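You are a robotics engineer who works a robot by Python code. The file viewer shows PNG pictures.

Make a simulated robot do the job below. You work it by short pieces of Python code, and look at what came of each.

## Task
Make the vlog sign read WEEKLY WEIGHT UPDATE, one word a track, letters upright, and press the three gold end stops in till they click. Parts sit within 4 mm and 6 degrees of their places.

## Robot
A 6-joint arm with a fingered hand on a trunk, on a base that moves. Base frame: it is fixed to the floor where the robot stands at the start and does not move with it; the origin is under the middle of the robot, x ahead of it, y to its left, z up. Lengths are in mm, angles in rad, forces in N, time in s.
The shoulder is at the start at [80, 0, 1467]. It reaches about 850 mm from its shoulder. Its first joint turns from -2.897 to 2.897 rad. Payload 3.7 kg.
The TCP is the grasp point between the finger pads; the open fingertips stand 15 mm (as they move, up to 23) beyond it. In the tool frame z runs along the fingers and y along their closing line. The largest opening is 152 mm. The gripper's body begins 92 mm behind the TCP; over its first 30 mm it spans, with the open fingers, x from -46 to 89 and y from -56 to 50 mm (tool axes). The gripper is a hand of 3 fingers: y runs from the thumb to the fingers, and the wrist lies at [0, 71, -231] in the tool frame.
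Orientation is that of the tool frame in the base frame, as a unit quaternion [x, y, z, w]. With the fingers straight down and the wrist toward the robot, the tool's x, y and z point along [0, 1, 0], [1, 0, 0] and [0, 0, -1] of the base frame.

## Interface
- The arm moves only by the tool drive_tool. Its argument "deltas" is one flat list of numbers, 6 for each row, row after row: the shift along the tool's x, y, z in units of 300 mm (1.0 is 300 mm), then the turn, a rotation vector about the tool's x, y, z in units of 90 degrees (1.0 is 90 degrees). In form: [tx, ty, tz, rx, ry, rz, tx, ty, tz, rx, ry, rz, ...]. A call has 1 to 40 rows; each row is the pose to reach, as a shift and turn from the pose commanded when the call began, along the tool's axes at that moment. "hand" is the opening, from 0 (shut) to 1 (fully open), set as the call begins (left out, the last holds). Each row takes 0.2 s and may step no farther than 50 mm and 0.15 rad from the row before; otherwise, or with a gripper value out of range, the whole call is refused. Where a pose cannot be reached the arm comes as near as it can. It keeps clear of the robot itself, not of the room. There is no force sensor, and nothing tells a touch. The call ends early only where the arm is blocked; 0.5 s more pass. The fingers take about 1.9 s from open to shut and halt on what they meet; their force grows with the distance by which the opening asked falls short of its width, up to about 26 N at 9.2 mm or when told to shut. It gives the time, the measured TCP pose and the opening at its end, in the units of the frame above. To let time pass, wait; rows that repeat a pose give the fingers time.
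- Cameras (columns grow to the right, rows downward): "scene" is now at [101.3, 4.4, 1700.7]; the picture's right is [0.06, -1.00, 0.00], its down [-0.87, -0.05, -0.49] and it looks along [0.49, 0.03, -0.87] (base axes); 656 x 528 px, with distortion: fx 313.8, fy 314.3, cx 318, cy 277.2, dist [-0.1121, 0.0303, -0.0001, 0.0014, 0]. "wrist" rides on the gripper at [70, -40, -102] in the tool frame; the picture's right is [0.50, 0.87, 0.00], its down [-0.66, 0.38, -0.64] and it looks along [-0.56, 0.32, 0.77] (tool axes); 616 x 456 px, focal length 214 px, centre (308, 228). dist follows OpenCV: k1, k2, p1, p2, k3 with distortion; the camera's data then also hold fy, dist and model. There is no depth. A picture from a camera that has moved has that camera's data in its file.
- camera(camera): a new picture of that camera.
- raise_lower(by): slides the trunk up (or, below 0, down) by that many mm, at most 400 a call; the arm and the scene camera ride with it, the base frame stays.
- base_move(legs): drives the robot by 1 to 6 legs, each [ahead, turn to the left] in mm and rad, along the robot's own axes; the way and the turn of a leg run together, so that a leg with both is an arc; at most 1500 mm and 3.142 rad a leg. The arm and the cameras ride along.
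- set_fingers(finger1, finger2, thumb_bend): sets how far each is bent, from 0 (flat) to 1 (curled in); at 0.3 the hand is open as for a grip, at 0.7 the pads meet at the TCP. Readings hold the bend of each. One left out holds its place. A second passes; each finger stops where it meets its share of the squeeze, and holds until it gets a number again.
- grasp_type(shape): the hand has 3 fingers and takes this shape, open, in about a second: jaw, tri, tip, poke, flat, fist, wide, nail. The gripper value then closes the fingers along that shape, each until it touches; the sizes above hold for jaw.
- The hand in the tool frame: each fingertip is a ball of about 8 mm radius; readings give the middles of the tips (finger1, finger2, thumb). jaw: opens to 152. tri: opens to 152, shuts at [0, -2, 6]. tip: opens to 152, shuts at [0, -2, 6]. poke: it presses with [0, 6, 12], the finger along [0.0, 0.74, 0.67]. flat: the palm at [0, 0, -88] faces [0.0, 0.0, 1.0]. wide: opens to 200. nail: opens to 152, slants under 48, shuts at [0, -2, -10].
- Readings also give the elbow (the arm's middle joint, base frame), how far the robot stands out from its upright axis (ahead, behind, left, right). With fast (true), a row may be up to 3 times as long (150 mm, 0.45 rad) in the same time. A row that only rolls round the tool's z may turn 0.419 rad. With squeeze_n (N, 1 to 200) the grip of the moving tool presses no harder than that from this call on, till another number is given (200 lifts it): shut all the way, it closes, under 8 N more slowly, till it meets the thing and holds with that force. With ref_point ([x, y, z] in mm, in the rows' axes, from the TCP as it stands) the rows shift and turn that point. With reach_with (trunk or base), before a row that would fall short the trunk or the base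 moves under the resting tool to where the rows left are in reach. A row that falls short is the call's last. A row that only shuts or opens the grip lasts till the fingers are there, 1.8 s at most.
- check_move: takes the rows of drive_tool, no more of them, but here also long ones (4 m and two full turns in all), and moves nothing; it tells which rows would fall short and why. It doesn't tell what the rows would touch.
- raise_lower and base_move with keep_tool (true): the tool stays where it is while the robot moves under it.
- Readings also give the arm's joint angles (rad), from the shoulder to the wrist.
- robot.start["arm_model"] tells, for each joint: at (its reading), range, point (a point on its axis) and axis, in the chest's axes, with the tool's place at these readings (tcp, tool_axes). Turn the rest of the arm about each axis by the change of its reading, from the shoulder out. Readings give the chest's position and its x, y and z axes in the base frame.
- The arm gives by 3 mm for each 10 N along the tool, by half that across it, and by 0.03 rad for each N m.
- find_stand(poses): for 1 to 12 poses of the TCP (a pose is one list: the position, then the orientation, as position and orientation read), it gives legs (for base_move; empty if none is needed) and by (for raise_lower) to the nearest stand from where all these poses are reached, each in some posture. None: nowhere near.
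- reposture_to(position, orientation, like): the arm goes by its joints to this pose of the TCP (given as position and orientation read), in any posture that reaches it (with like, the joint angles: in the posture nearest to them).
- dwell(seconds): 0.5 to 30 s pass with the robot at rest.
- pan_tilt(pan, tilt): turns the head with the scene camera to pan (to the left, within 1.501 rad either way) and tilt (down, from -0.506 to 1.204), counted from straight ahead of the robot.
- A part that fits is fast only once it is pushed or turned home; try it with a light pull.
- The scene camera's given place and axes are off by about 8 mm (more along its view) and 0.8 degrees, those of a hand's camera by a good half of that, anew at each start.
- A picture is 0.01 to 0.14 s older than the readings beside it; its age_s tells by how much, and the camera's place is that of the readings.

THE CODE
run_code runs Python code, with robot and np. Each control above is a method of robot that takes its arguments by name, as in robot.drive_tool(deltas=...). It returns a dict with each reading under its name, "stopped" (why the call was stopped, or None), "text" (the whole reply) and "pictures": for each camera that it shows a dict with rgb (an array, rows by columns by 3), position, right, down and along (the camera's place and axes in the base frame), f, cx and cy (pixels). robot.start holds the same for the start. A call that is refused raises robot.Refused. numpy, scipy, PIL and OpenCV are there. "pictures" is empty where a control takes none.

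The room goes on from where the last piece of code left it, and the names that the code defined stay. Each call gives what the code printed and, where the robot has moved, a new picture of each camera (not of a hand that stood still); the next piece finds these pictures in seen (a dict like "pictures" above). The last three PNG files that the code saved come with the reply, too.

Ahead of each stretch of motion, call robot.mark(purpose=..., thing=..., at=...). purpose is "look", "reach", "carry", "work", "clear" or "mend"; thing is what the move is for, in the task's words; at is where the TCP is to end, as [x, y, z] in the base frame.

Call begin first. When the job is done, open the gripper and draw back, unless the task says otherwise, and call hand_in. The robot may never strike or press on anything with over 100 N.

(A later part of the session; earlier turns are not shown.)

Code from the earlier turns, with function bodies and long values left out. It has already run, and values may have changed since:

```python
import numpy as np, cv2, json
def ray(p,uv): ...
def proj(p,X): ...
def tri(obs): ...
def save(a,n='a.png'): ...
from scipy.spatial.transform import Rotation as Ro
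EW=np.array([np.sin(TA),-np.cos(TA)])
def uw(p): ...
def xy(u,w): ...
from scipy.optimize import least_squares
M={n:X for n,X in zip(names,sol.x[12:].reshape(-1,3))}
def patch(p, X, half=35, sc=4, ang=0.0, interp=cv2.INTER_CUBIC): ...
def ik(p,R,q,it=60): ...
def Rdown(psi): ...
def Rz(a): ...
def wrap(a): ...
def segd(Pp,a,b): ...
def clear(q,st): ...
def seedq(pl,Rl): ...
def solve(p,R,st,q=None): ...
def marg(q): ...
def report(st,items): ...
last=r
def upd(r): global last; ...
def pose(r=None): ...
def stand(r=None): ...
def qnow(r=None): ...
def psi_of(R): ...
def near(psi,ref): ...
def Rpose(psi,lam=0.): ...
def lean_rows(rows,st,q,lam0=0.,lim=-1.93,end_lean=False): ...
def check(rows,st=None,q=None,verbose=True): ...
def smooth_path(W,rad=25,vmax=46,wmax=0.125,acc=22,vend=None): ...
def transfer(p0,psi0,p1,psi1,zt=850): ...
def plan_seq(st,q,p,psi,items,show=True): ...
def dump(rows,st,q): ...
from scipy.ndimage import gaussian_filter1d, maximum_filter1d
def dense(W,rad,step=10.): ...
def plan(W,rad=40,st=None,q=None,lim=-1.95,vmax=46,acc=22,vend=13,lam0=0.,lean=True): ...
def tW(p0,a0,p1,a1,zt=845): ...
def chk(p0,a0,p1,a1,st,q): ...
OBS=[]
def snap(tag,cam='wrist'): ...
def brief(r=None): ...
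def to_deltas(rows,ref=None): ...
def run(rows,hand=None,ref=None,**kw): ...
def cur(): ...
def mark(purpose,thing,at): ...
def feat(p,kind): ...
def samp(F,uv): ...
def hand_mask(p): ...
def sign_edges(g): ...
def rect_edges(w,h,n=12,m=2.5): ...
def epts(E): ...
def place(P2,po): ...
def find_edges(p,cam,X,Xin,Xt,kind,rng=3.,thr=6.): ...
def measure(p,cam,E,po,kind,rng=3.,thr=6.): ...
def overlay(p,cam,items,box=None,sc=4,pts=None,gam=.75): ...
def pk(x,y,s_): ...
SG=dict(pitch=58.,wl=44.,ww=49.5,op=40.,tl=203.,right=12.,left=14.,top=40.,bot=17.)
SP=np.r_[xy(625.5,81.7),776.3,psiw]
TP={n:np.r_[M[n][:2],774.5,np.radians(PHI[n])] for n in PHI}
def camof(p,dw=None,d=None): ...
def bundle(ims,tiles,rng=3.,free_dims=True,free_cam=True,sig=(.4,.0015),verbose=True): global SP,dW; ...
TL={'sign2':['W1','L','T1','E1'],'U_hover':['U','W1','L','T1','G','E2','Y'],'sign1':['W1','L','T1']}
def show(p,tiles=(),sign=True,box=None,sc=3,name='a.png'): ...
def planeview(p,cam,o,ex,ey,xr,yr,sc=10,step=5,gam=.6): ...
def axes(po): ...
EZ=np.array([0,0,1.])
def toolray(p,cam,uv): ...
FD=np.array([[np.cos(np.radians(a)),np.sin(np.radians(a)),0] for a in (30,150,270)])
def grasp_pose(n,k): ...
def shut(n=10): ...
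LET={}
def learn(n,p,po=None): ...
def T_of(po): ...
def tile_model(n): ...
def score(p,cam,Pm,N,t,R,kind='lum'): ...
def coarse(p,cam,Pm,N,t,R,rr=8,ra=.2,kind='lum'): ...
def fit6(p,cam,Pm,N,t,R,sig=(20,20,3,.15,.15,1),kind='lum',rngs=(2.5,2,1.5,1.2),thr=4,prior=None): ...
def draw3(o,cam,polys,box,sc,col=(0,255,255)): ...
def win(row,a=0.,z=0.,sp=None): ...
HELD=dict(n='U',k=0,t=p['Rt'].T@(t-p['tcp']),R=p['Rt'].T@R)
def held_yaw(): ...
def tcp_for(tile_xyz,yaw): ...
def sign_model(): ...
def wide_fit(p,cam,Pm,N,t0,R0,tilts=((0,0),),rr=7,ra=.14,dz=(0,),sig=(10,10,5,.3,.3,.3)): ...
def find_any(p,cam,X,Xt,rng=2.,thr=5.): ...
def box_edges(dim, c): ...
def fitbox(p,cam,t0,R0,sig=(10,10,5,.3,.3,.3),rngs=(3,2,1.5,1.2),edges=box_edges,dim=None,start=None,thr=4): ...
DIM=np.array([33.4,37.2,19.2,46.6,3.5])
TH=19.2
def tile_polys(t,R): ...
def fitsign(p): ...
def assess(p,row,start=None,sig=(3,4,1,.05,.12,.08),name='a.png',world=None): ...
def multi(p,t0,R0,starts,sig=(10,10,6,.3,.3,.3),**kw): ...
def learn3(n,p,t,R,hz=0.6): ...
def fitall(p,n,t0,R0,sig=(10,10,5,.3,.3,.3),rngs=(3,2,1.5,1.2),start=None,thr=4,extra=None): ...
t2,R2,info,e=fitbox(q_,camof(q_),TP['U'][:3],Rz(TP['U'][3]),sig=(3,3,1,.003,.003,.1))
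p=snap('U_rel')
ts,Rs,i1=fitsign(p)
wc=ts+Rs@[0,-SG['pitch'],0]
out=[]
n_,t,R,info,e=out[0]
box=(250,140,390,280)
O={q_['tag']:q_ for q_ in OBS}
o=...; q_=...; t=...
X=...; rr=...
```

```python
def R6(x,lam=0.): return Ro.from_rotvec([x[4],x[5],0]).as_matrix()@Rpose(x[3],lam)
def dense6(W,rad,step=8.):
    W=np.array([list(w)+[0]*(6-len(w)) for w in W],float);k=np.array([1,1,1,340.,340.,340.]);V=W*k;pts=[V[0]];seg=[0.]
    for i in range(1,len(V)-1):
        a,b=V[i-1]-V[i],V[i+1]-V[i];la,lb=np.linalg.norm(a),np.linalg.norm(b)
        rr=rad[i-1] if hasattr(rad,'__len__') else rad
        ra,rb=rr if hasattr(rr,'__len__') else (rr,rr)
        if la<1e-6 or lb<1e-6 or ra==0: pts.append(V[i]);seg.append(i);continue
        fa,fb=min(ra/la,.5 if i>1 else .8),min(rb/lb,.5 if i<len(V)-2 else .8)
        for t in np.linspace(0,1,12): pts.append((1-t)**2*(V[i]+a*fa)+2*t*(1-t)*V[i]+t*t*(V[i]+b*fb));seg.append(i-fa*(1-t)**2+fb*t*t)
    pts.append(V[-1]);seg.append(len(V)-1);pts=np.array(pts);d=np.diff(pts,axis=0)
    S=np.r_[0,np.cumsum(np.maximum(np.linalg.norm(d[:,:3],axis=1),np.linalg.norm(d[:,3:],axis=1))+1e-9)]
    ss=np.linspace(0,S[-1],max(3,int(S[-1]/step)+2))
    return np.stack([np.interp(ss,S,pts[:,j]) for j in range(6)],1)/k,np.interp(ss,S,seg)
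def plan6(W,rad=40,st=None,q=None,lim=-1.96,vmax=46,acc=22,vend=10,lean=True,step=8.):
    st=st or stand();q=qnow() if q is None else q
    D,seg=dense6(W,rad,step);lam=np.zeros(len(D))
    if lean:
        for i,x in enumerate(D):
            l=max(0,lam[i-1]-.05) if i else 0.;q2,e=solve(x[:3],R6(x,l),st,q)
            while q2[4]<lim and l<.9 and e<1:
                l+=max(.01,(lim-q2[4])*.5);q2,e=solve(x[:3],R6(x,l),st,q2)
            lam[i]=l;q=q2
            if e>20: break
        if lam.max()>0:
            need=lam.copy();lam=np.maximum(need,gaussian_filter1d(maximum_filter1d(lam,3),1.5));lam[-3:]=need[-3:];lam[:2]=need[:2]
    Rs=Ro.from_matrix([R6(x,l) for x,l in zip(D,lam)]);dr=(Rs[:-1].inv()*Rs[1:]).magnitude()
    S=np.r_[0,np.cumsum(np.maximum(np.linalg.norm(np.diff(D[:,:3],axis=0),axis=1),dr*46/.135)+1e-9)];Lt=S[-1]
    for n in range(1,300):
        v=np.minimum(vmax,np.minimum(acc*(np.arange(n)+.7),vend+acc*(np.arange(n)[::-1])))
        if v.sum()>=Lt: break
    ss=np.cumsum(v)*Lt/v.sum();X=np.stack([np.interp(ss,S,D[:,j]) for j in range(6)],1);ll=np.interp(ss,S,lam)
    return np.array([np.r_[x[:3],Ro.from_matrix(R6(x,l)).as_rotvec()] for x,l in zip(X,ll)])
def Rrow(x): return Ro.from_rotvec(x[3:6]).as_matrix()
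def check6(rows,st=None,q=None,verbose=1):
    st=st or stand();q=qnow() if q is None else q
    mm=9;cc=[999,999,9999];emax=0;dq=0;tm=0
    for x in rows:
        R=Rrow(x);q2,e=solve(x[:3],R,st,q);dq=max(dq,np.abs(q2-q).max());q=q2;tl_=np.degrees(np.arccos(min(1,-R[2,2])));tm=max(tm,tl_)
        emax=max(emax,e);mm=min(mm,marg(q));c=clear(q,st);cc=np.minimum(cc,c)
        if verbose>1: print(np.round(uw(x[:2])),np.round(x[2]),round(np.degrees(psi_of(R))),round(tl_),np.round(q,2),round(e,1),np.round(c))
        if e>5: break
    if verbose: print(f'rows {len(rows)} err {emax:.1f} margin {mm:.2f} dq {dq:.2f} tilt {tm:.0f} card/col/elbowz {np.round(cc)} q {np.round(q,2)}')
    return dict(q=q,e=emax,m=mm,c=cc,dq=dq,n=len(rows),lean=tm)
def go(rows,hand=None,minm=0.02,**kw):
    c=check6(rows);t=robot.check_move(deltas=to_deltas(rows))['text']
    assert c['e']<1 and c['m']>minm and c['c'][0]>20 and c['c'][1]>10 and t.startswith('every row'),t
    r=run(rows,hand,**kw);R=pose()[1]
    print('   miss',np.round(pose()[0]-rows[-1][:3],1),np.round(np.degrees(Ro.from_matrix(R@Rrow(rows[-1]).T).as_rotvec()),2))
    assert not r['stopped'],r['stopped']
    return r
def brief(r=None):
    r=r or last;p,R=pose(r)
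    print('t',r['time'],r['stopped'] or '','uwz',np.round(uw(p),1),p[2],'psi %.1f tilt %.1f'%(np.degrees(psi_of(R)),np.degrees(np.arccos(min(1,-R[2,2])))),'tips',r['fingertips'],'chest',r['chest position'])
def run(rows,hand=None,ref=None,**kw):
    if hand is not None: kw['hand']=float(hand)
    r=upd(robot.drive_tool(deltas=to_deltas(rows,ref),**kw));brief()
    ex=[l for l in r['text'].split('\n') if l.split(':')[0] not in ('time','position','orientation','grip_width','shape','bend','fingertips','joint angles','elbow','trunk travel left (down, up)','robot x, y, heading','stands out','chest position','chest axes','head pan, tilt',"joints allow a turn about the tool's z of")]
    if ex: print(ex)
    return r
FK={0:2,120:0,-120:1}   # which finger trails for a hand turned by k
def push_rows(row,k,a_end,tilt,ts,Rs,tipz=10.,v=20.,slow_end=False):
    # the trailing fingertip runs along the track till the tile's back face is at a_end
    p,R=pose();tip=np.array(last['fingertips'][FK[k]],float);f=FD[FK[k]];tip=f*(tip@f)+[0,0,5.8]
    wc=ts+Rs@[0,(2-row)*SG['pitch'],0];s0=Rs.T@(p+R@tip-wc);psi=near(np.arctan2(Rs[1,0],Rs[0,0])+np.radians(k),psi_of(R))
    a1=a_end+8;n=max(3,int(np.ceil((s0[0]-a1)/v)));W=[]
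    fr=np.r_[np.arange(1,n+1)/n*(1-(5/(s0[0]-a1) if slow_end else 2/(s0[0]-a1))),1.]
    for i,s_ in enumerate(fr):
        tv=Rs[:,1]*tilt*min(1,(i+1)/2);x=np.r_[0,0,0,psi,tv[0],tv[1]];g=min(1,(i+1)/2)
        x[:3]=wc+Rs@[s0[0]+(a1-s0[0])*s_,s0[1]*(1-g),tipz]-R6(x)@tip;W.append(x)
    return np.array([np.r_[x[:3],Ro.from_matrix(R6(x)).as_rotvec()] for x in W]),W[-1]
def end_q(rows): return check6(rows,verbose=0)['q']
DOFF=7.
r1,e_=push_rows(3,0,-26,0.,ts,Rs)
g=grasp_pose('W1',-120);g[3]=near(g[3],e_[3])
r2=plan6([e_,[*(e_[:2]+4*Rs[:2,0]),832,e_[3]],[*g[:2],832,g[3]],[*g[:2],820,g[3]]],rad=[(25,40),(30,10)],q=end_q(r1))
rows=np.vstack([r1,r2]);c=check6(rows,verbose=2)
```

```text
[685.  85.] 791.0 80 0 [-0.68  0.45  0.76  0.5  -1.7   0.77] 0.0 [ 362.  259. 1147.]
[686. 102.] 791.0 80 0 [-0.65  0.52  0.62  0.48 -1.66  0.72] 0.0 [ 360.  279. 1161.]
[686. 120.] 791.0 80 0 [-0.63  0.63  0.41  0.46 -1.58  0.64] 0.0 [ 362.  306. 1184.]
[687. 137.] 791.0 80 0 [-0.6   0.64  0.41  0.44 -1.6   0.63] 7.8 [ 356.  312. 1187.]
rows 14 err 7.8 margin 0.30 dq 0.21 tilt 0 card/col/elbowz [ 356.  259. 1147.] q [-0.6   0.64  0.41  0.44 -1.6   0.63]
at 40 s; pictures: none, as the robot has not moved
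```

```python
r1,e_=push_rows(3,0,-26,np.radians(14),ts,Rs)
r2=plan6([e_,[*(e_[:2]+6*Rs[:2,0]),834,*e_[3:]],[*g[:2],834,g[3]],[*g[:2],820,g[3]]],rad=[(25,40),(30,10)],q=end_q(r1))
rows=np.vstack([r1,r2]);c=check6(rows,verbose=2)
```

```text
[685.  84.] 795.0 80 7 [-0.74  0.34  0.99  0.44 -1.71  0.86] 0.0 [ 368.  228. 1129.]
[686. 100.] 800.0 80 14 [-0.77  0.3   1.09  0.36 -1.67  0.9 ] 0.0 [ 371.  216. 1123.]
[686. 117.] 800.0 80 14 [-0.73  0.34  1.02  0.35 -1.66  0.86] 0.0 [ 367.  229. 1129.]
[687. 134.] 800.0 80 14 [-0.7   0.39  0.95  0.33 -1.64  0.82] 0.0 [ 363.  242. 1136.]
[687. 136.] 800.0 80 14 [-0.7   0.39  0.94  0.33 -1.64  0.81] 0.0 [ 363.  244. 1137.]
[686. 134.] 814.0 80 14 [-0.7   0.37  1.04  0.34 -1.71  0.84] 0.0 [ 363.  237. 1133.]
[663. 126.] 834.0 76 13 [-0.66  0.27  1.26  0.38 -1.83  0.91] 0.0 [ 352.  218. 1119.]
[624. 117.] 834.0 69 10 [-0.56  0.16  1.41  0.44 -1.87  0.95] 0.0 [ 329.  195. 1108.]
[584. 109.] 834.0 62 8 [-0.45  0.07  1.52  0.48 -1.9   0.97] 0.0 [ 299.  173. 1101.]
[544. 101.] 834.0 56 6 [-0.32 -0.01  1.61  0.52 -1.93  0.98] 0.0 [ 261.  150. 1097.]
[503.  92.] 834.0 49 6 [-0.2  -0.09  1.7   0.51 -1.95  0.98] 0.0 [ 232.  124. 1096.]
[463.  84.] 834.0 42 7 [-0.08 -0.16  1.77  0.48 -1.95  0.98] 0.0 [ 215.   99. 1096.]
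[439.  79.] 827.0 38 6 [ 0.03 -0.18  1.75  0.47 -1.96  0.94] 0.0 [ 196.   95. 1097.]
[438.  79.] 820.0 38 4 [ 0.05 -0.16  1.71  0.48 -1.96  0.91] 0.0 [ 188.  100. 1096.]
rows 14 err 0.0 margin 0.05 dq 0.22 tilt 14 card/col/elbowz [ 188.   95. 1096.] q [ 0.05 -0.16  1.71  0.48 -1.96  0.91]
at 40 s; pictures: none, as the robot has not moved
```

```python
r2=plan6([e_,[*(e_[:2]+6*Rs[:2,0]),832,*e_[3:]],[*g[:2],832,g[3]],[*g[:2],814,g[3]]],rad=[(25,40),(30,10)],q=end_q(r1))
mark("work","letter U",r1[-1]);go(r1)
p=snap('U_pushed');ts,Rs,i1=fitsign(p);wc=ts+Rs@[0,-SG['pitch'],0]
t,R,info,e=fitall(p,'U',wc+Rs@[-42.7,0,12.5],Rs,sig=(4,2,1,.02,.02,.05));print(info,np.round(Rs.T@(t-wc),2),np.round(np.degrees(Ro.from_matrix(Rs.T@R).as_rotvec()),1),'sign',ts-SP[:3])
box=(220,130,420,300);o=overlay(p,camof(p),[(sign_edges(SG),np.r_[ts,np.arctan2(Rs[1,0],Rs[0,0])])],box,6,pts=e,gam=.5);draw3(o,camof(p),tile_polys(t,R),box,6,(255,255,0));save(o)
if abs((Rs.T@(t-wc))[0]+42.7)<4:
    mark("reach","letter W",g);go(r2)
    upd(robot.set_fingers(finger2=0.632));brief()
    p=snap('W1_hover')
```

```text
rows 5 err 0.0 margin 0.30 dq 0.15 tilt 14 card/col/elbowz [ 363.  216. 1123.] q [-0.7   0.39  0.94  0.33 -1.64  0.81]
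t 41.2  uwz [686.3 136.6] 799.6 psi 79.4 tilt 14.1 tips [[33.6, 20.0, 6.0], [-33.9, 20.1, 5.5], [0.5, -39.7, 5.6]] chest [838.0, 524.7, 1440.7]
   miss [-0.3 -0.  -0.3] [-0.1  -0.24 -0.21]
{'n': 135, 'inl': 118, 'of': 173, 'med': 0.13} [-42.46  -0.5   12.92] [-0.4  0.6 -0.3] sign [-1.13562029  0.80833136  0.29417608]
rows 9 err 0.0 margin 0.06 dq 0.23 tilt 14 card/col/elbowz [ 183.   98. 1098.] q [ 0.06 -0.15  1.66  0.48 -1.94  0.89]
t 43.5  uwz [439.   78.9] 814.0 psi 38.2 tilt 3.2 tips [[33.6, 20.0, 6.0], [-33.9, 20.1, 5.5], [0.5, -39.7, 5.6]] chest [838.2, 523.9, 1439.9]
   miss [ 0.6 -0.4  0. ] [0.3  0.01 0.3 ]
t 44.8  uwz [438.9  79. ] 813.8 psi 38.1 tilt 3.3 tips [[33.6, 20.0, 6.0], [-20.4, 12.4, 6.9], [0.5, -39.7, 5.6]] chest [838.3, 524.4, 1439.9]
at 45 s; pictures: scene, wrist, a.png
```

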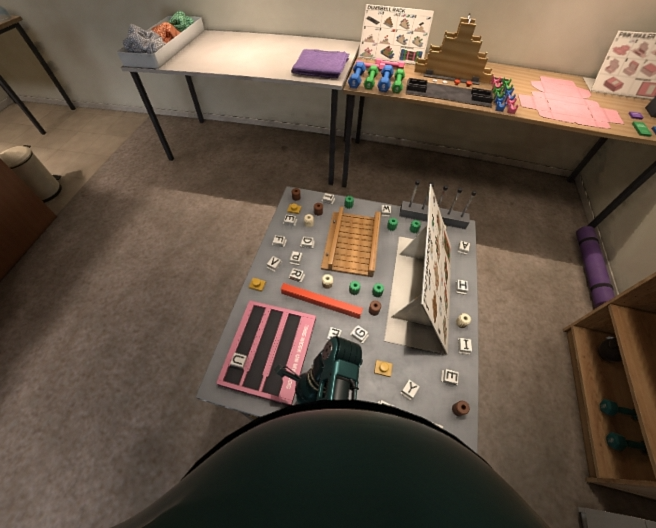

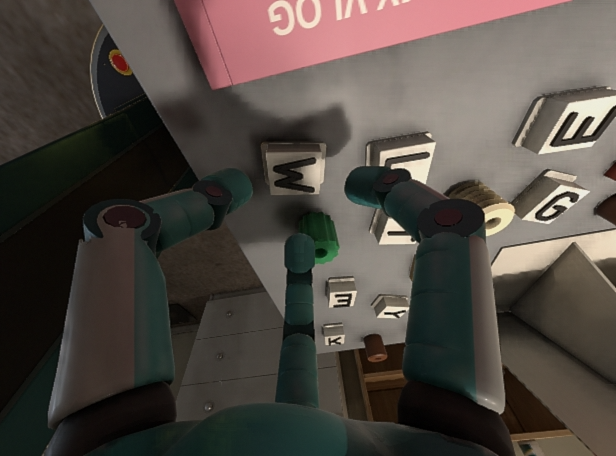

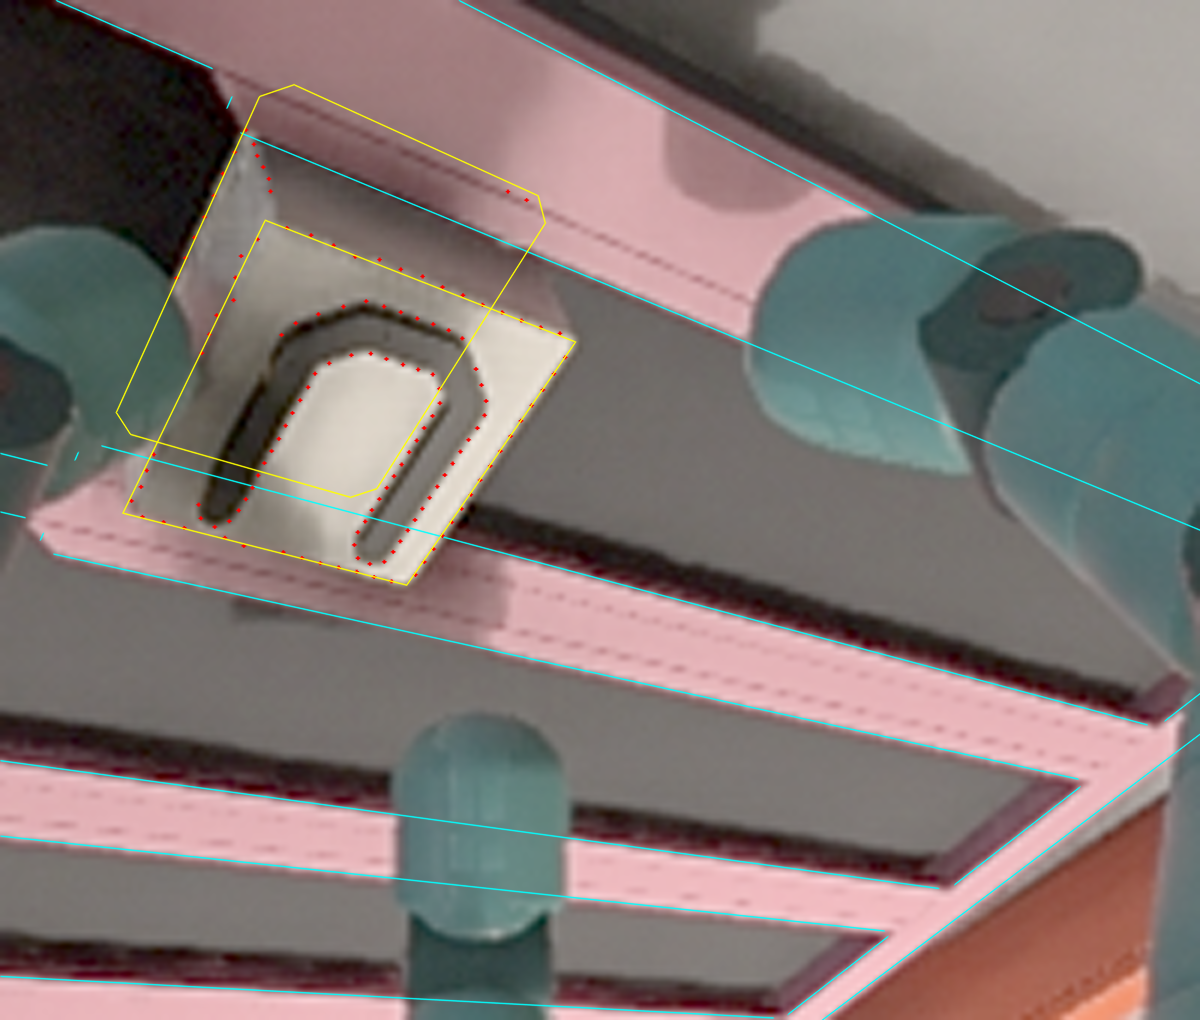

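```python
def locate(n,p,rr=0):
    cam=camof(p);t,R=T_of(TP[n])
    if rr:
        P2,N=epts(rect_edges(33.8,37.6));t,R=coarse(p,cam,np.c_[P2,np.zeros(len(P2))],np.c_[N,np.zeros(len(N))],t,R,rr,.14)
    out=multi(p,t,R,[((0,0,0),(0,0,0)),((1,1,0),(0,0,.03)),((-1,-1,0),(0,0,-.03)),((1,-1,0),(0,0,0)),((-1,1,0),(0,0,0))],sig=(6,6,.25,.003,.003,.2))
    _,t,R,info,e=out[0];po=np.r_[t[:2],TP[n][2],np.arctan2(R[1,0],R[0,0])]
    print(n,'uw',np.round(uw(po),1),'yaw %.1f'%np.degrees(po[3]),'z %.1f'%t[2],'moved',np.round(po[:2]-TP[n][:2],1),'%.1f'%np.degrees(wrap(po[3]-TP[n][3])),info['inl'],info['n'],info['med'])
    TP[n]=po;return t,R,e,info
def pic(p,t,R,e,name='a.png',box=(230,130,390,290),sc=5,sign=None):
    o=overlay(p,camof(p),[(sign_edges(SG),np.r_[sign[0],np.arctan2(sign[1][1,0],sign[1][0,0])])] if sign else [],box,sc,pts=e,gam=.55);draw3(o,camof(p),tile_polys(t,R),box,sc,(255,255,0))
    if name: save(o,name)
    return o
p=OBS[-1];t,R,e,info=locate('W1',p);o1=pic(p,t,R,e,None)
DOFF=4.5;g=grasp_pose('W1',-120);g[:2]-=EW*1.5;c0=cur();g[3]=near(g[3],c0[3])
def descend_rows(g,zs=(.35,.7,.92,1)):
    p0,R0=pose();R1=Rdown(g[3]);rv=Ro.from_matrix(R0.T@R1).as_rotvec();rows=[]
    for i,s_ in enumerate(zs):
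        f=min(1,(i+1)/max(1,len(zs)-2))
        rows.append(np.r_[p0[:2]+(g[:2]-p0[:2])*f,p0[2]+(g[2]-p0[2])*s_,Ro.from_matrix(R0@Ro.from_rotvec(rv*f).as_matrix()).as_rotvec()])
    return np.array(rows)
rows=descend_rows(g,(.15,.45,.75,.94,1));rows[:2,:2]=g[:2];go(rows)
p=snap('W1_down');t,R,e,info=locate('W1',p);print('in tool',np.round(p['Rt'].T@(t-p['tcp']),1));print(learn3('W1',p,t,R))
save(np.hstack([o1,pic(p,t,R,e,None)]))
```

```text
W1 uw [445.7  77.6] yaw 157.9 z 773.0 moved [1.  2.2] 0.0 52 72 0.18
rows 5 err 0.0 margin 0.07 dq 0.07 tilt 2 card/col/elbowz [ 172.  106. 1097.] q [ 0.09 -0.1   1.44  0.49 -1.85  0.8 ]
t 46.2  uwz [440.7  76.4] 773.1 psi 37.7 tilt 0.2 tips [[33.6, 20.0, 6.0], [-17.4, 11.0, 6.1], [0.5, -39.7, 5.6]] chest [838.3, 524.3, 1439.9]
   miss [-0.8 -1.1 -0.3] [ 0.05 -0.15 -0.19]
W1 uw [446.   78.6] yaw 157.5 z 773.6 moved [ 0.1 -1.1] -0.4 69 75 0.11
in tool [ 5.4 -1.9 -0.5]
79
at 46 s; pictures: scene, wrist, a.png
```

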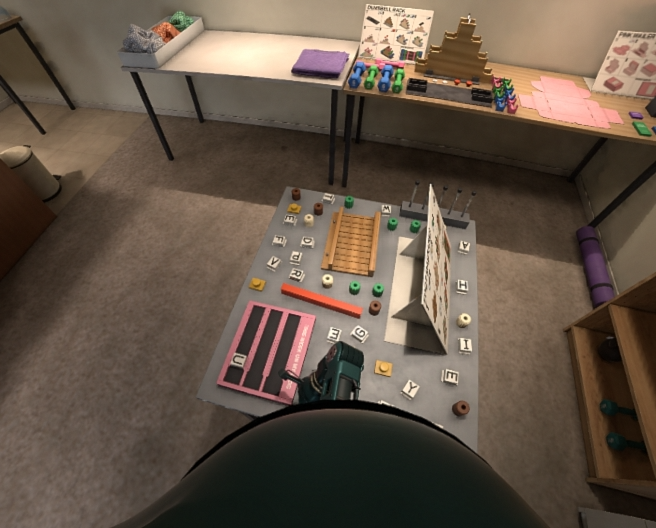

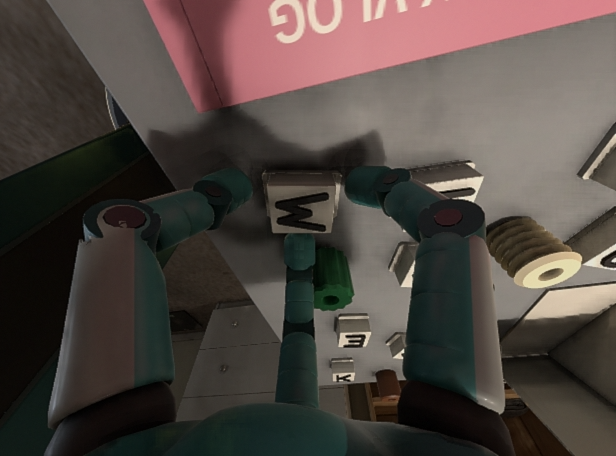

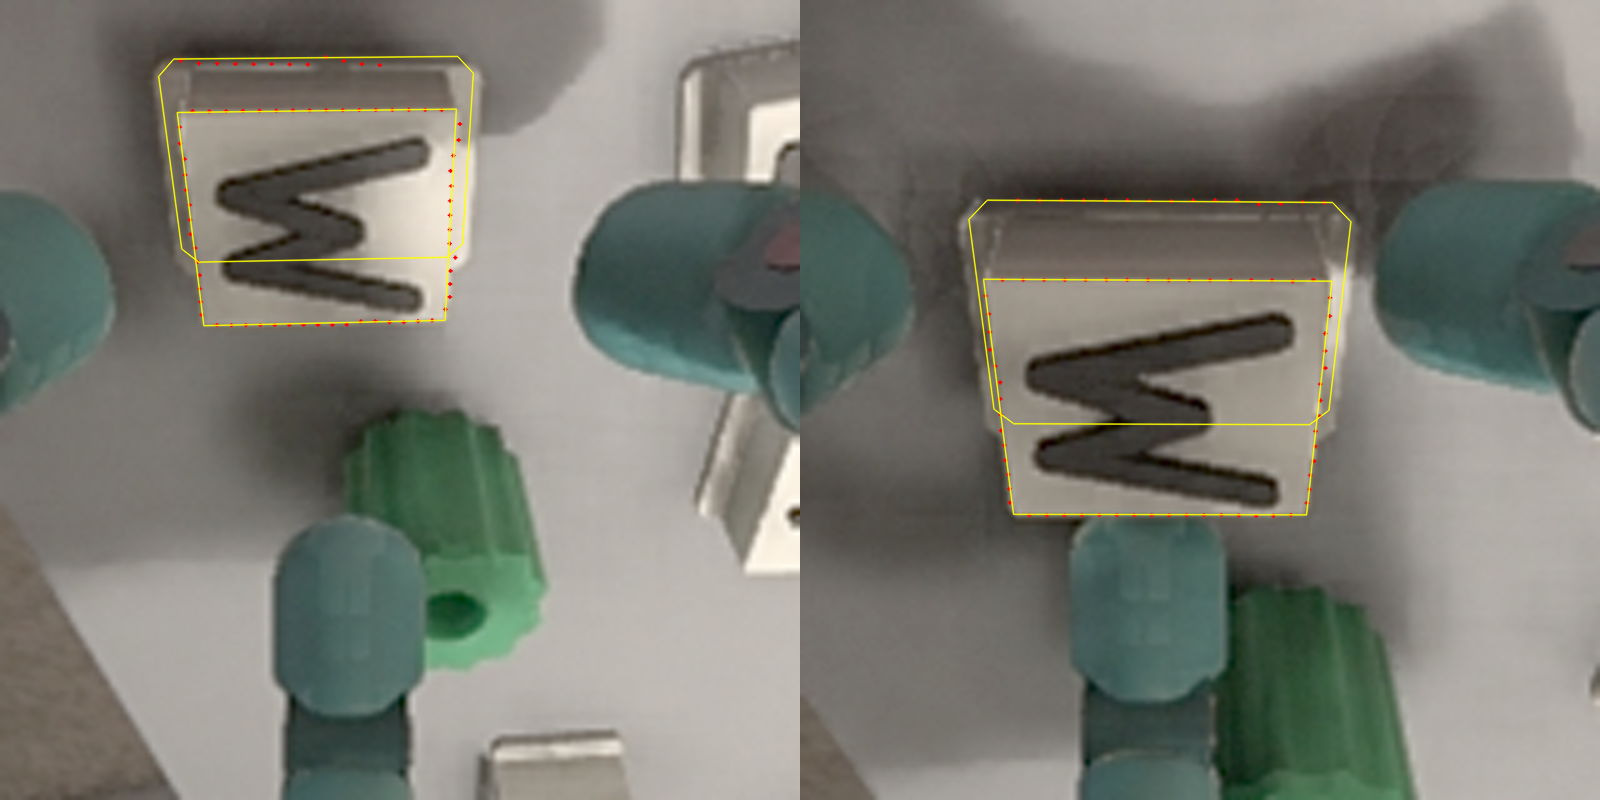

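```python
def grip(n,k,t,R,sq=5):
    p=OBS[-1];tt=p['Rt'].T@(t-p['tcp']);d=-(tt@FD[FK[k]]);rc=np.clip(16.7-d+8-1.6,14,20)
    upd(robot.drive_tool(deltas=[0.]*6,hand=float((rc-8)/76),squeeze_n=sq));brief()
    p=snap(n+'_grip');t2,R2,info,e=fitall(p,n,t,R,sig=(4,4,1,.05,.05,.1),rngs=(4,3,2,1.5,1.2))
    HELD.update(n=n,k=k,t=p['Rt'].T@(t2-p['tcp']),R=p['Rt'].T@R2)
    print('held',np.round(HELD['t'],2),'moved',np.round(R.T@(t2-t),1),np.round(np.degrees(Ro.from_matrix(R.T@R2).as_rotvec()),1),info,'r',np.round(np.hypot(*np.array(last['fingertips'])[:,:2].T),1),'rc',round(rc,1))
    return pic(p,t2,R2,e,None)
save(grip('W1',-120,t,R))
```

```text
t 47.5  uwz [440.7  76.1] 773.2 psi 37.7 tilt 0.2 tips [[25.3, 14.7, 6.0], [-13.9, 6.8, 4.9], [0.1, -28.5, 6.3]] chest [838.3, 524.4, 1439.8]
held [ 7.32 -5.06 -0.77] moved [-3.1 -2.1  0.4] [-0.7 -2.2  1.9] {'n': 133, 'inl': 117, 'of': 155, 'med': 0.15} r [29.3 15.5 28.5] rc 17.5
at 48 s; pictures: scene, wrist, a.png
```

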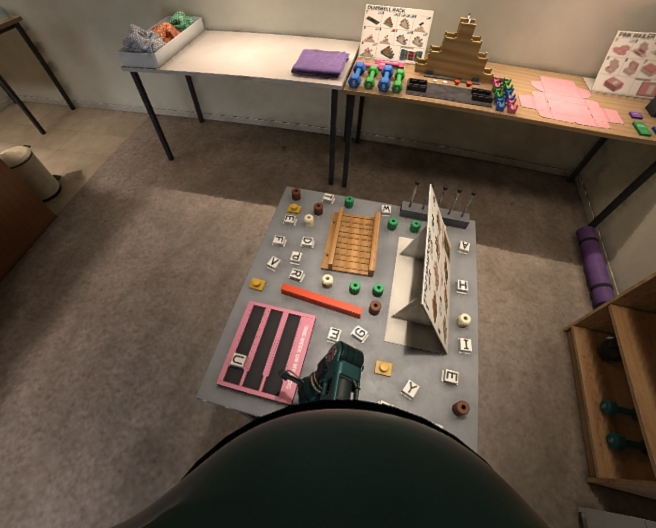

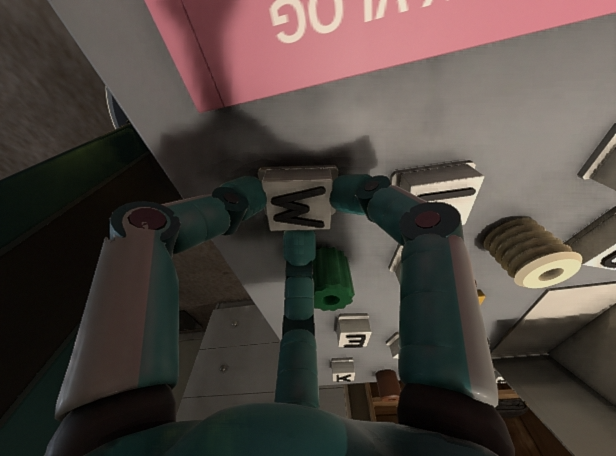

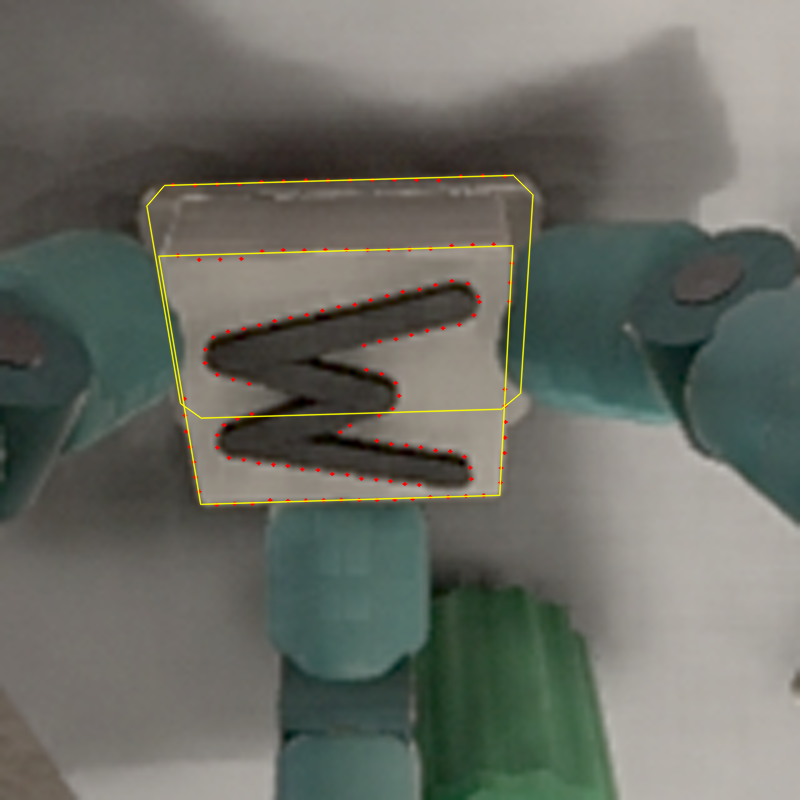

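```python
DIM[3]=47.8
AIM=2.0
def carry_rows(row,via=(),zt=838,hov=9.,long=None,**kw):
    g=tcp_for(win(row,AIM,TH+hov),SP[3]);c0=cur();g[3]=near(g[3],c0[3])
    if long: g[3]-=2*np.pi*np.sign(g[3]-c0[3])
    W=[c0]+([[*c0[:2],zt,c0[3]]] if c0[2]<zt-10 else [])+[list(v) for v in via]+[[*g[:2],zt,g[3]],g]
    rad=[(35,40)]+[60]*(len(W)-4)+[(40,16)] if len(W)>3 else [(40,16)]
    return plan6(W,rad=rad,vend=6,**kw),g
def assess(p,row,name='a.png',sig=(3,4,2,.06,.12,.08),world=None):
    n=HELD['n'];ts,Rs,i1=fitsign(p)
    t0,R0=world or (p['tcp']+p['Rt']@HELD['t'],p['Rt']@HELD['R']);out=[]
    for dt,dr in (((0,0,0),(0,0,0)),((-2,0,0),(0,-.08,0)),((2,0,0),(0,.05,0)),((0,1.5,0),(0,0,0)),((0,-1.5,0),(0,0,0))):
        t,R,i2,e=fitall(p,n,t0,R0,sig=sig,start=(t0+R0@np.array(dt,float),R0@Ro.from_rotvec(dr).as_matrix()));out.append((i2['inl'],t,R,i2,e))
    _,t,R,i2,e=max(out,key=lambda o:o[0])
    wc=ts+Rs@[0,(2-row)*SG['pitch'],0];off=Rs.T@(t+R@[0,0,-TH]-wc);rv=np.degrees(Ro.from_matrix(Rs.T@R).as_rotvec())
    print('  sign shift',np.round(Rz(SP[3]).T@(ts-SP[:3]),2),np.round(np.degrees(Ro.from_matrix(Rz(SP[3]).T@Rs).as_rotvec()),2),i1['n'],i1['med'],'| in tool',np.round(p['Rt'].T@(t-p['tcp']),2),i2)
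    print('  tile bottom rel window (a,b,z)',np.round(off,2),'rot',np.round(rv,1))
    o=pic(p,t,R,e,name,sign=(ts,Rs))
    return dict(off=off,rv=rv,t=t,R=R,ts=ts,Rs=Rs,i1=i1,i2=i2,o=o,wc=wc)
rows,g=carry_rows(2)
mark("carry","letter W",g-[0,0,15,0]);go(rows)
p=snap('W1_over');A_=assess(p,2)
```

```text
rows 15 err 0.0 margin 0.06 dq 0.25 tilt 4 card/col/elbowz [ 172.   79. 1097.] q [-0.73 -0.14  1.6   0.13 -0.77  2.93]
t 51.0  uwz [627.5  69.4] 802.8 psi -42.1 tilt 0.5 tips [[25.3, 14.7, 6.0], [-13.1, 7.5, 5.9], [-0.1, -29.2, 4.8]] chest [838.8, 524.1, 1439.5]
   miss [1.1 1.3 0. ] [-0.19  0.42 -0.02]
  sign shift [ 1.33 -0.45  0.11] [-0.13 -0.13 -0.02] 95 0.2 | in tool [ 7.95 -2.93 -1.02] {'n': 138, 'inl': 124, 'of': 155, 'med': 0.13}
  tile bottom rel window (a,b,z) [2.32 1.76 9.24] rot [0.2 1.5 0.4]
at 51 s; pictures: scene, wrist, a.png
```

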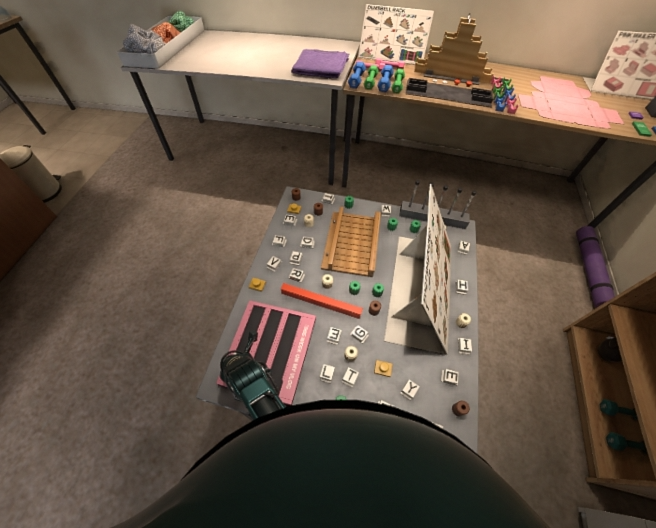

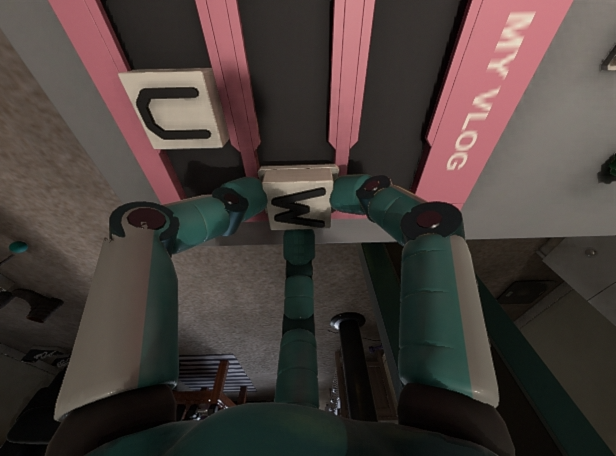

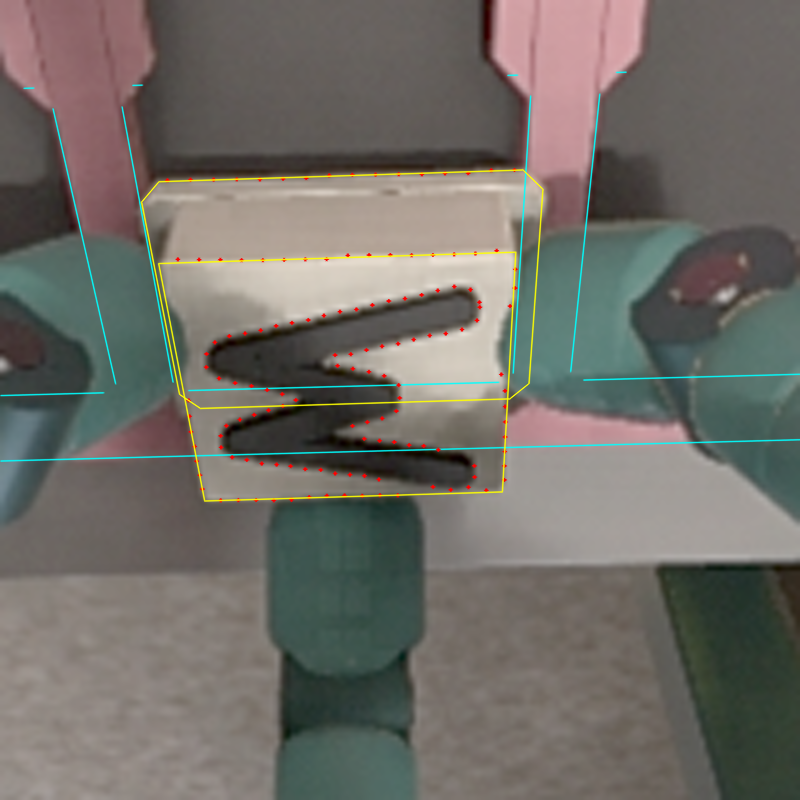

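```python
def lower(A,row,zt=14.8):
    p0,R0=pose();Rs=A['Rs'];d=Rs@np.array([AIM-A['off'][0],-A['off'][1],0]);bot=A['t']+A['R']@[0,0,-TH]
    # turn about the tile's foot: take out the yaw error and the hand's own tilt
    R1=Rdown(psi_of(R0)-np.radians(A['rv'][2]));dR=R1@R0.T;p1=bot+d+dR@(p0-bot);z1=A['ts'][2]+zt;rv=Ro.from_matrix(R1).as_rotvec()
    h=A['off'][2];zs=[p0[2]-max(0,h-5),p0[2]-max(0,h-2.5),z1+2.5,z1]
    return np.array([np.r_[p1[:2],z,rv] for z in zs])
go(lower(A_,2));p=snap('W1_in');B_=assess(p,2)
```

```text
rows 4 err 0.0 margin 0.04 dq 0.02 tilt 0 card/col/elbowz [ 356.  111. 1097.] q [-0.74 -0.13  1.54  0.12 -0.72  2.95]
t 52.3  uwz [629.4  70.2] 790.1 psi -42.0 tilt 0.3 tips [[25.8, 15.2, 6.3], [-13.4, 7.9, 5.1], [0.0, -28.1, 5.8]] chest [839.0, 523.9, 1439.5]
   miss [ 0.1 -0.4 -0.1] [-0.16 -0.2   0.48]
  sign shift [ 0.72 -1.18 -1.15] [-0.15 -0.   -0.17] 96 0.21 | in tool [ 8.26 -3.35  0.76] {'n': 136, 'inl': 130, 'of': 155, 'med': 0.14}
  tile bottom rel window (a,b,z) [ 2.25  0.35 -4.02] rot [-0.1 -0.4  0.6]
at 52 s; pictures: scene, wrist, a.png
```

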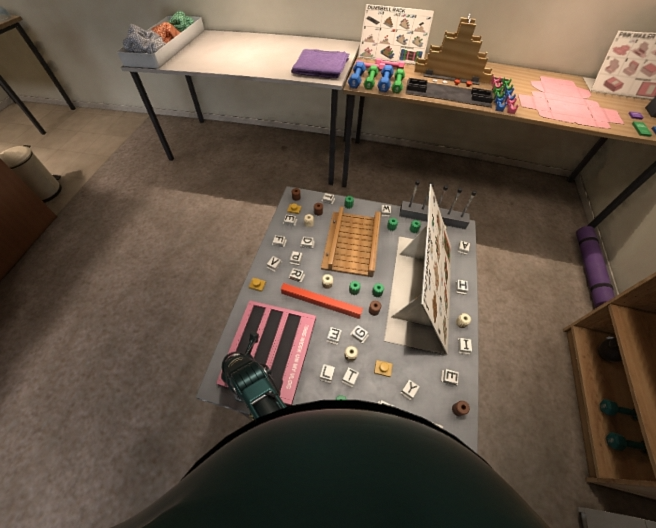

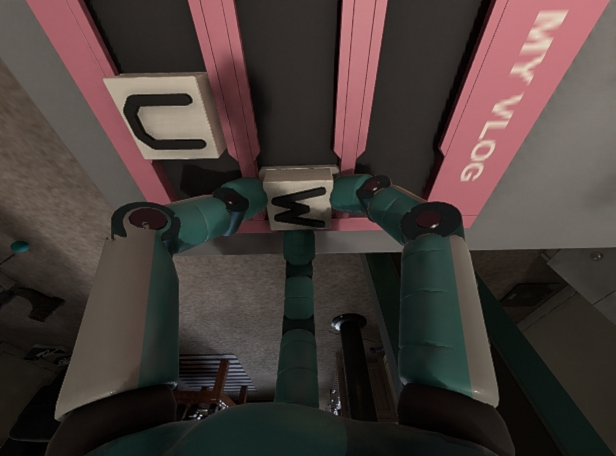

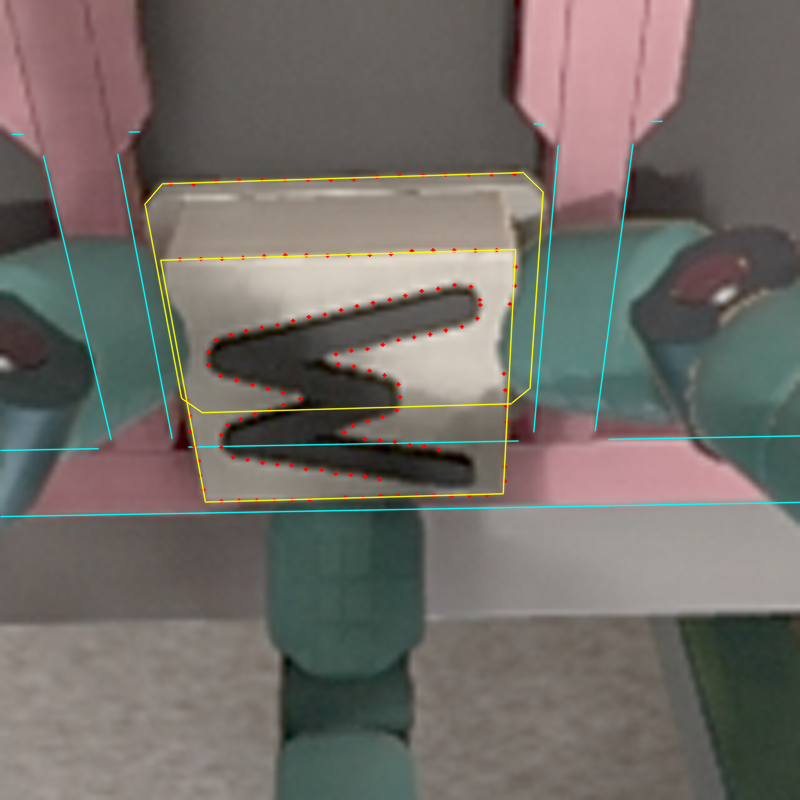

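```python
def seated(p,n,row,a=AIM,name=None):
    ts,Rs,i1=fitsign(p);wc=ts+Rs@[0,(2-row)*SG['pitch'],0];out=[]
    for z,rx in ((12.8,0),(16,.14),(16,-.14)):
        t,R,info,e=fitall(p,n,wc+Rs@[a,0,z],Rs@Ro.from_rotvec([rx,0,0]).as_matrix(),sig=(5,3,3,.1,.1,.1));out.append((info['inl'],t,R,info,e))
    _,t,R,info,e=max(out,key=lambda o:o[0]);top=Rs.T@(t-wc);rv=np.degrees(Ro.from_matrix(Rs.T@R).as_rotvec())
    print('  seat',n,'top',np.round(top,2),'rot',np.round(rv,1),info)
    ok=top[2]<14.5 and abs(rv[0])<3 and abs(rv[1])<3 and info['inl']>50
    return dict(ok=ok,top=top,ts=ts,Rs=Rs,o=pic(p,t,R,e,name,sign=(ts,Rs)))
def release(n,row,hand=.40):
    upd(robot.drive_tool(deltas=[0.]*6,hand=hand));brief();return seated(snap(n+'_rel'),n,row)
S_=release('W1',2);save(S_['o'])
def sign_edges(g):
    E=[];h=g['wl']/2;e=-h-g['tl']
    for b in (g['pitch'],0,-g['pitch']):
        for s_ in (1,-1):
            E+=[((h-1.5,b+s_*g['ww']/2),(-h+5,b+s_*g['ww']/2),(0,s_),12),((-h-5,b+s_*g['op']/2),(-h-70,b+s_*g['op']/2),(0,s_),14),((-h-78,b+s_*g['op']/2),(e+3,b+s_*g['op']/2),(0,s_),12),
                ((-h+g['ch']-1.2,b+s_*(g['ww']/2-1.2)),(-h+g['ch']-3.5,b+s_*(g['ww']/2-3.5)),(-.707,s_*.707),3)]
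        E+=[((h,b-g['ww']/2+2),(h,b+g['ww']/2-2),(1,0),12),((e,b-g['op']/2+2),(e,b+g['op']/2-2),(-1,0),8)]
    a1=h+g['right'];a0=e-g['left'];b1=g['pitch']+g['ww']/2+g['top'];b0=-g['pitch']-g['ww']/2-g['bot']
    E+=[((a1,b0+3),(a1,b1-3),(-1,0),40),((a0,b0+3),(a0,b1-3),(1,0),14),((a0+3,b1),(a1-3,b1),(0,-1),40),((a0+3,b0),(a1-3,b0),(0,1),40)]
    return E
SG['ch']=2.2
O={q_['tag']:q_ for q_ in OBS}
TL.update({'U_down':['L','G'],'U_grip':['L','Y'],'W1_hover':['W1','E1','G','E2'],'W1_down':['E2','K'],'U_pushed':[]})
ims=[O[t] for t in ('sign0','sign1','sign2','U_hover','U_down','U_over','U_rel','U_pushed','W1_hover','W1_down','W1_over','W1_rel')]
TP['W1']=np.r_[xy(445.5,79),772.9,np.radians(157.8)];TP['U']=np.r_[xy(321,63.8),772.9,np.radians(169.4)]
import time;t0_=time.time()
for it in range(3): data=bundle(ims,TL,rng=[3,2,1.5][it],verbose=it==2,sig=(.6,.002))
print(time.time()-t0_)
```

```text
t 53.7  uwz [629.3  70.1] 790.2 psi -42.0 tilt 0.3 tips [[33.7, 19.1, 6.0], [-33.7, 19.2, 6.2], [0.0, -38.1, 6.9]] chest [838.9, 524.0, 1439.5]
  seat W1 top [ 4.62  0.41 13.35] rot [-0.1 -3.1  0.7] {'n': 61, 'inl': 45, 'of': 155, 'med': 0.15}
Traceback (most recent call last):
  File "code45", line 29, in <module>
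    for it in range(3): data=bundle(ims,TL,rng=[3,2,1.5][it],verbose=it==2,sig=(.6,.002))
                             ~~~~~~^^^^^^^^^^^^^^^^^^^^^^^^^^^^^^^^^^^^^^^^^^^^^^^^^^^^^^
  File "code22", line 22, in bundle
    x0=np.r_[dW,SP,[SG[k] for k in ks],TD['w'],TD['h'],TP[tl[0]][2] if tl else 774.5,np.ravel([TP[t][[0,1,3]] for t in tl]),np.ravel([p['d'] for p in ims])]
                                                                                                                                      ~^^^^^
KeyError: 'd'
at 54 s; pictures: scene, wrist, a.png
```

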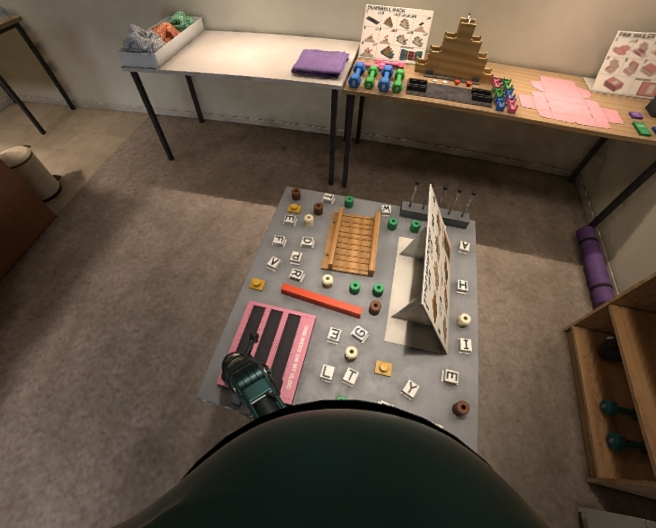

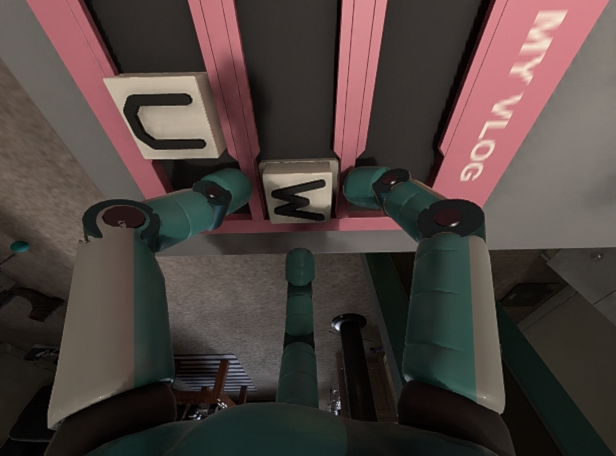

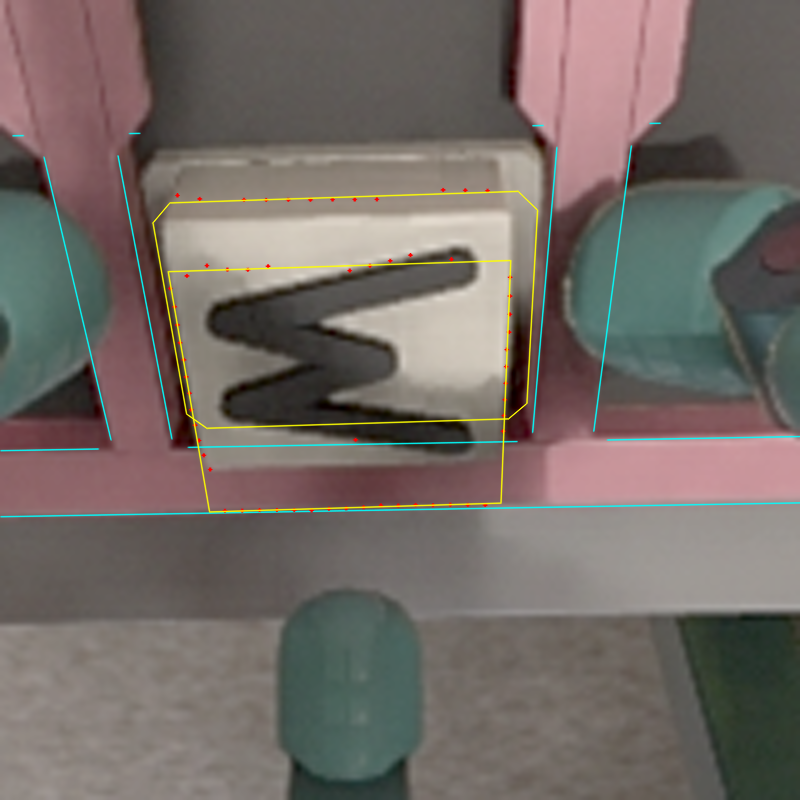

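```python
def seated(p,n,row,a=(-3.5,-.5,2.5),name=None):
    ts,Rs,i1=fitsign(p);wc=ts+Rs@[0,(2-row)*SG['pitch'],0];out=[]
    for aa in a:
      for z,rx in ((12.8,0),(16,.14),(16,-.14)):
        t,R,info,e=fitall(p,n,wc+Rs@[aa,0,z],Rs@Ro.from_rotvec([rx,0,0]).as_matrix(),sig=(5,3,3,.1,.1,.1));out.append((info['inl'],t,R,info,e))
        if info['inl']>.72*info['of']: break
      if out[-1][0]>.72*info['of']: break
    _,t,R,info,e=max(out,key=lambda o:o[0]);top=Rs.T@(t-wc);rv=np.degrees(Ro.from_matrix(Rs.T@R).as_rotvec())
    print('  seat',n,'top',np.round(top,2),'rot',np.round(rv,1),info)
    ok=top[2]<14.8 and abs(rv[0])<3 and abs(rv[1])<3 and info['inl']>.5*info['of']
    return dict(ok=ok,top=top,ts=ts,Rs=Rs,o=pic(p,t,R,e,name,sign=(ts,Rs)))
for q_ in OBS: q_.setdefault('d',np.zeros(6))
t0_=time.time()
for it in range(3): data=bundle(ims,TL,rng=[3,2,1.5][it],verbose=it==2,sig=(.6,.002))
print(time.time()-t0_)
S_=seated(OBS[-1],'W1',2,name='a.png')
```

```text
dW [ 4.777   0.1292 -0.199  -0.0094  0.0115  0.0038] sd [0.2899 1.0406 1.1117 0.0007 0.0011 0.0011]
sign [627.71  82.32] 775.42 79.45 [1.469 7.744 1.527 0.001] {'pitch': 58.07, 'wl': 46.74, 'ww': 49.81, 'op': 40.58, 'tl': 200.41, 'right': 11.9, 'left': 13.02, 'top': 39.2, 'bot': 14.99, 'ch': 4.61}
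tile [ 34.03  37.91 772.98]
[('sign0', 'sign', 401, 0.18), ('sign1', 'sign', 345, 0.11), ('sign1', 'W1', 41, 0.1), ('sign1', 'L', 47, 0.11), ('sign1', 'T1', 40, 0.16), ('sign2', 'sign', 362, 0.1), ('sign2', 'W1', 36, 0.1), ('sign2', 'L', 47, 0.04), ('sign2', 'T1', 38, 0.07), ('sign2', 'E1', 47, 0.19), ('U_hover', 'sign', 156, 0.15), ('U_hover', 'U', 48, 0.14), ('U_hover', 'W1', 47, 0.07), ('U_hover', 'L', 47, 0.06), ('U_hover', 'T1', 33, 0.07), ('U_hover', 'G', 46, 0.14), ('U_hover', 'E2', 24, 0.1), ('U_hover', 'Y', 26, 0.03), ('U_down', 'sign', 194, 0.15), ('U_down', 'L', 45, 0.12), ('U_down', 'G', 39, 0.13), ('U_over', 'sign', 204, 0.11), ('U_rel', 'sign', 243, 0.09), ('U_pushed', 'sign', 256, 0.12), ('W1_hover', 'sign', 31, 0.06), ('W1_hover', 'W1', 46, 0.17), ('W1_hover', 'E1', 33, 0.16), ('W1_hover', 'G', 40, 0.13), ('W1_hover', 'E2', 39, 0.15), ('W1_down', 'sign', 28, 0.1), ('W1_down', 'E2', 46, 0.17), ('W1_down', 'K', 45, 0.09), ('W1_over', 'sign', 122, 0.19), ('W1_rel', 'sign', 139, 0.19)]
sign0 [ 0.1453 -0.2953 -0.2493 -0.0006 -0.0006 -0.0004]
sign1 [-0.519   0.1946  0.0561  0.0007 -0.0002 -0.0015]
sign2 [-0.594  -0.5656  0.3064  0.0007  0.0012  0.0002]
U_hover [ 0.3475 -0.4246  0.2389  0.0001  0.     -0.0002]
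U_down [ 0.2385  0.1185 -0.1446  0.0014 -0.0004 -0.0006]
U_over [ 0.2066  0.2969 -0.3255  0.0002 -0.0021  0.0014]
U_rel [-0.8472  0.6872  0.4025  0.0004  0.0001  0.0014]
U_pushed [ 0.8891 -0.9129  0.2615  0.0013 -0.     -0.0011]
W1_hover [ 0.7581 -0.0324 -0.1304 -0.0045  0.0002 -0.0012]
W1_down [-0.0261  0.4625  0.083  -0.0022  0.0003  0.0007]
W1_over [-0.4385 -0.3449  0.0923  0.0014 -0.      0.0003]
W1_rel [-0.0529  0.8189 -0.5954  0.0007  0.0019  0.001 ]
E1 [438.  274.8] -13.7; E2 [254.5  98.2] 69.7; G [364.3 298. ] 55.7; K [117.3  73.7] -107.3; L [432.2 158.6] 167.4; T1 [365.3 164.4] 156.2; U [321.1  62.4] 169.3; W1 [445.2  78.8] 157.6; Y [196.7 169. ] 146.4; 
52.84138512611389
  seat W1 top [-0.11  0.35 12.81] rot [ 0.2 -0.3  0.5] {'n': 150, 'inl': 141, 'of': 155, 'med': 0.19}
at 54 s; pictures: a.png
```

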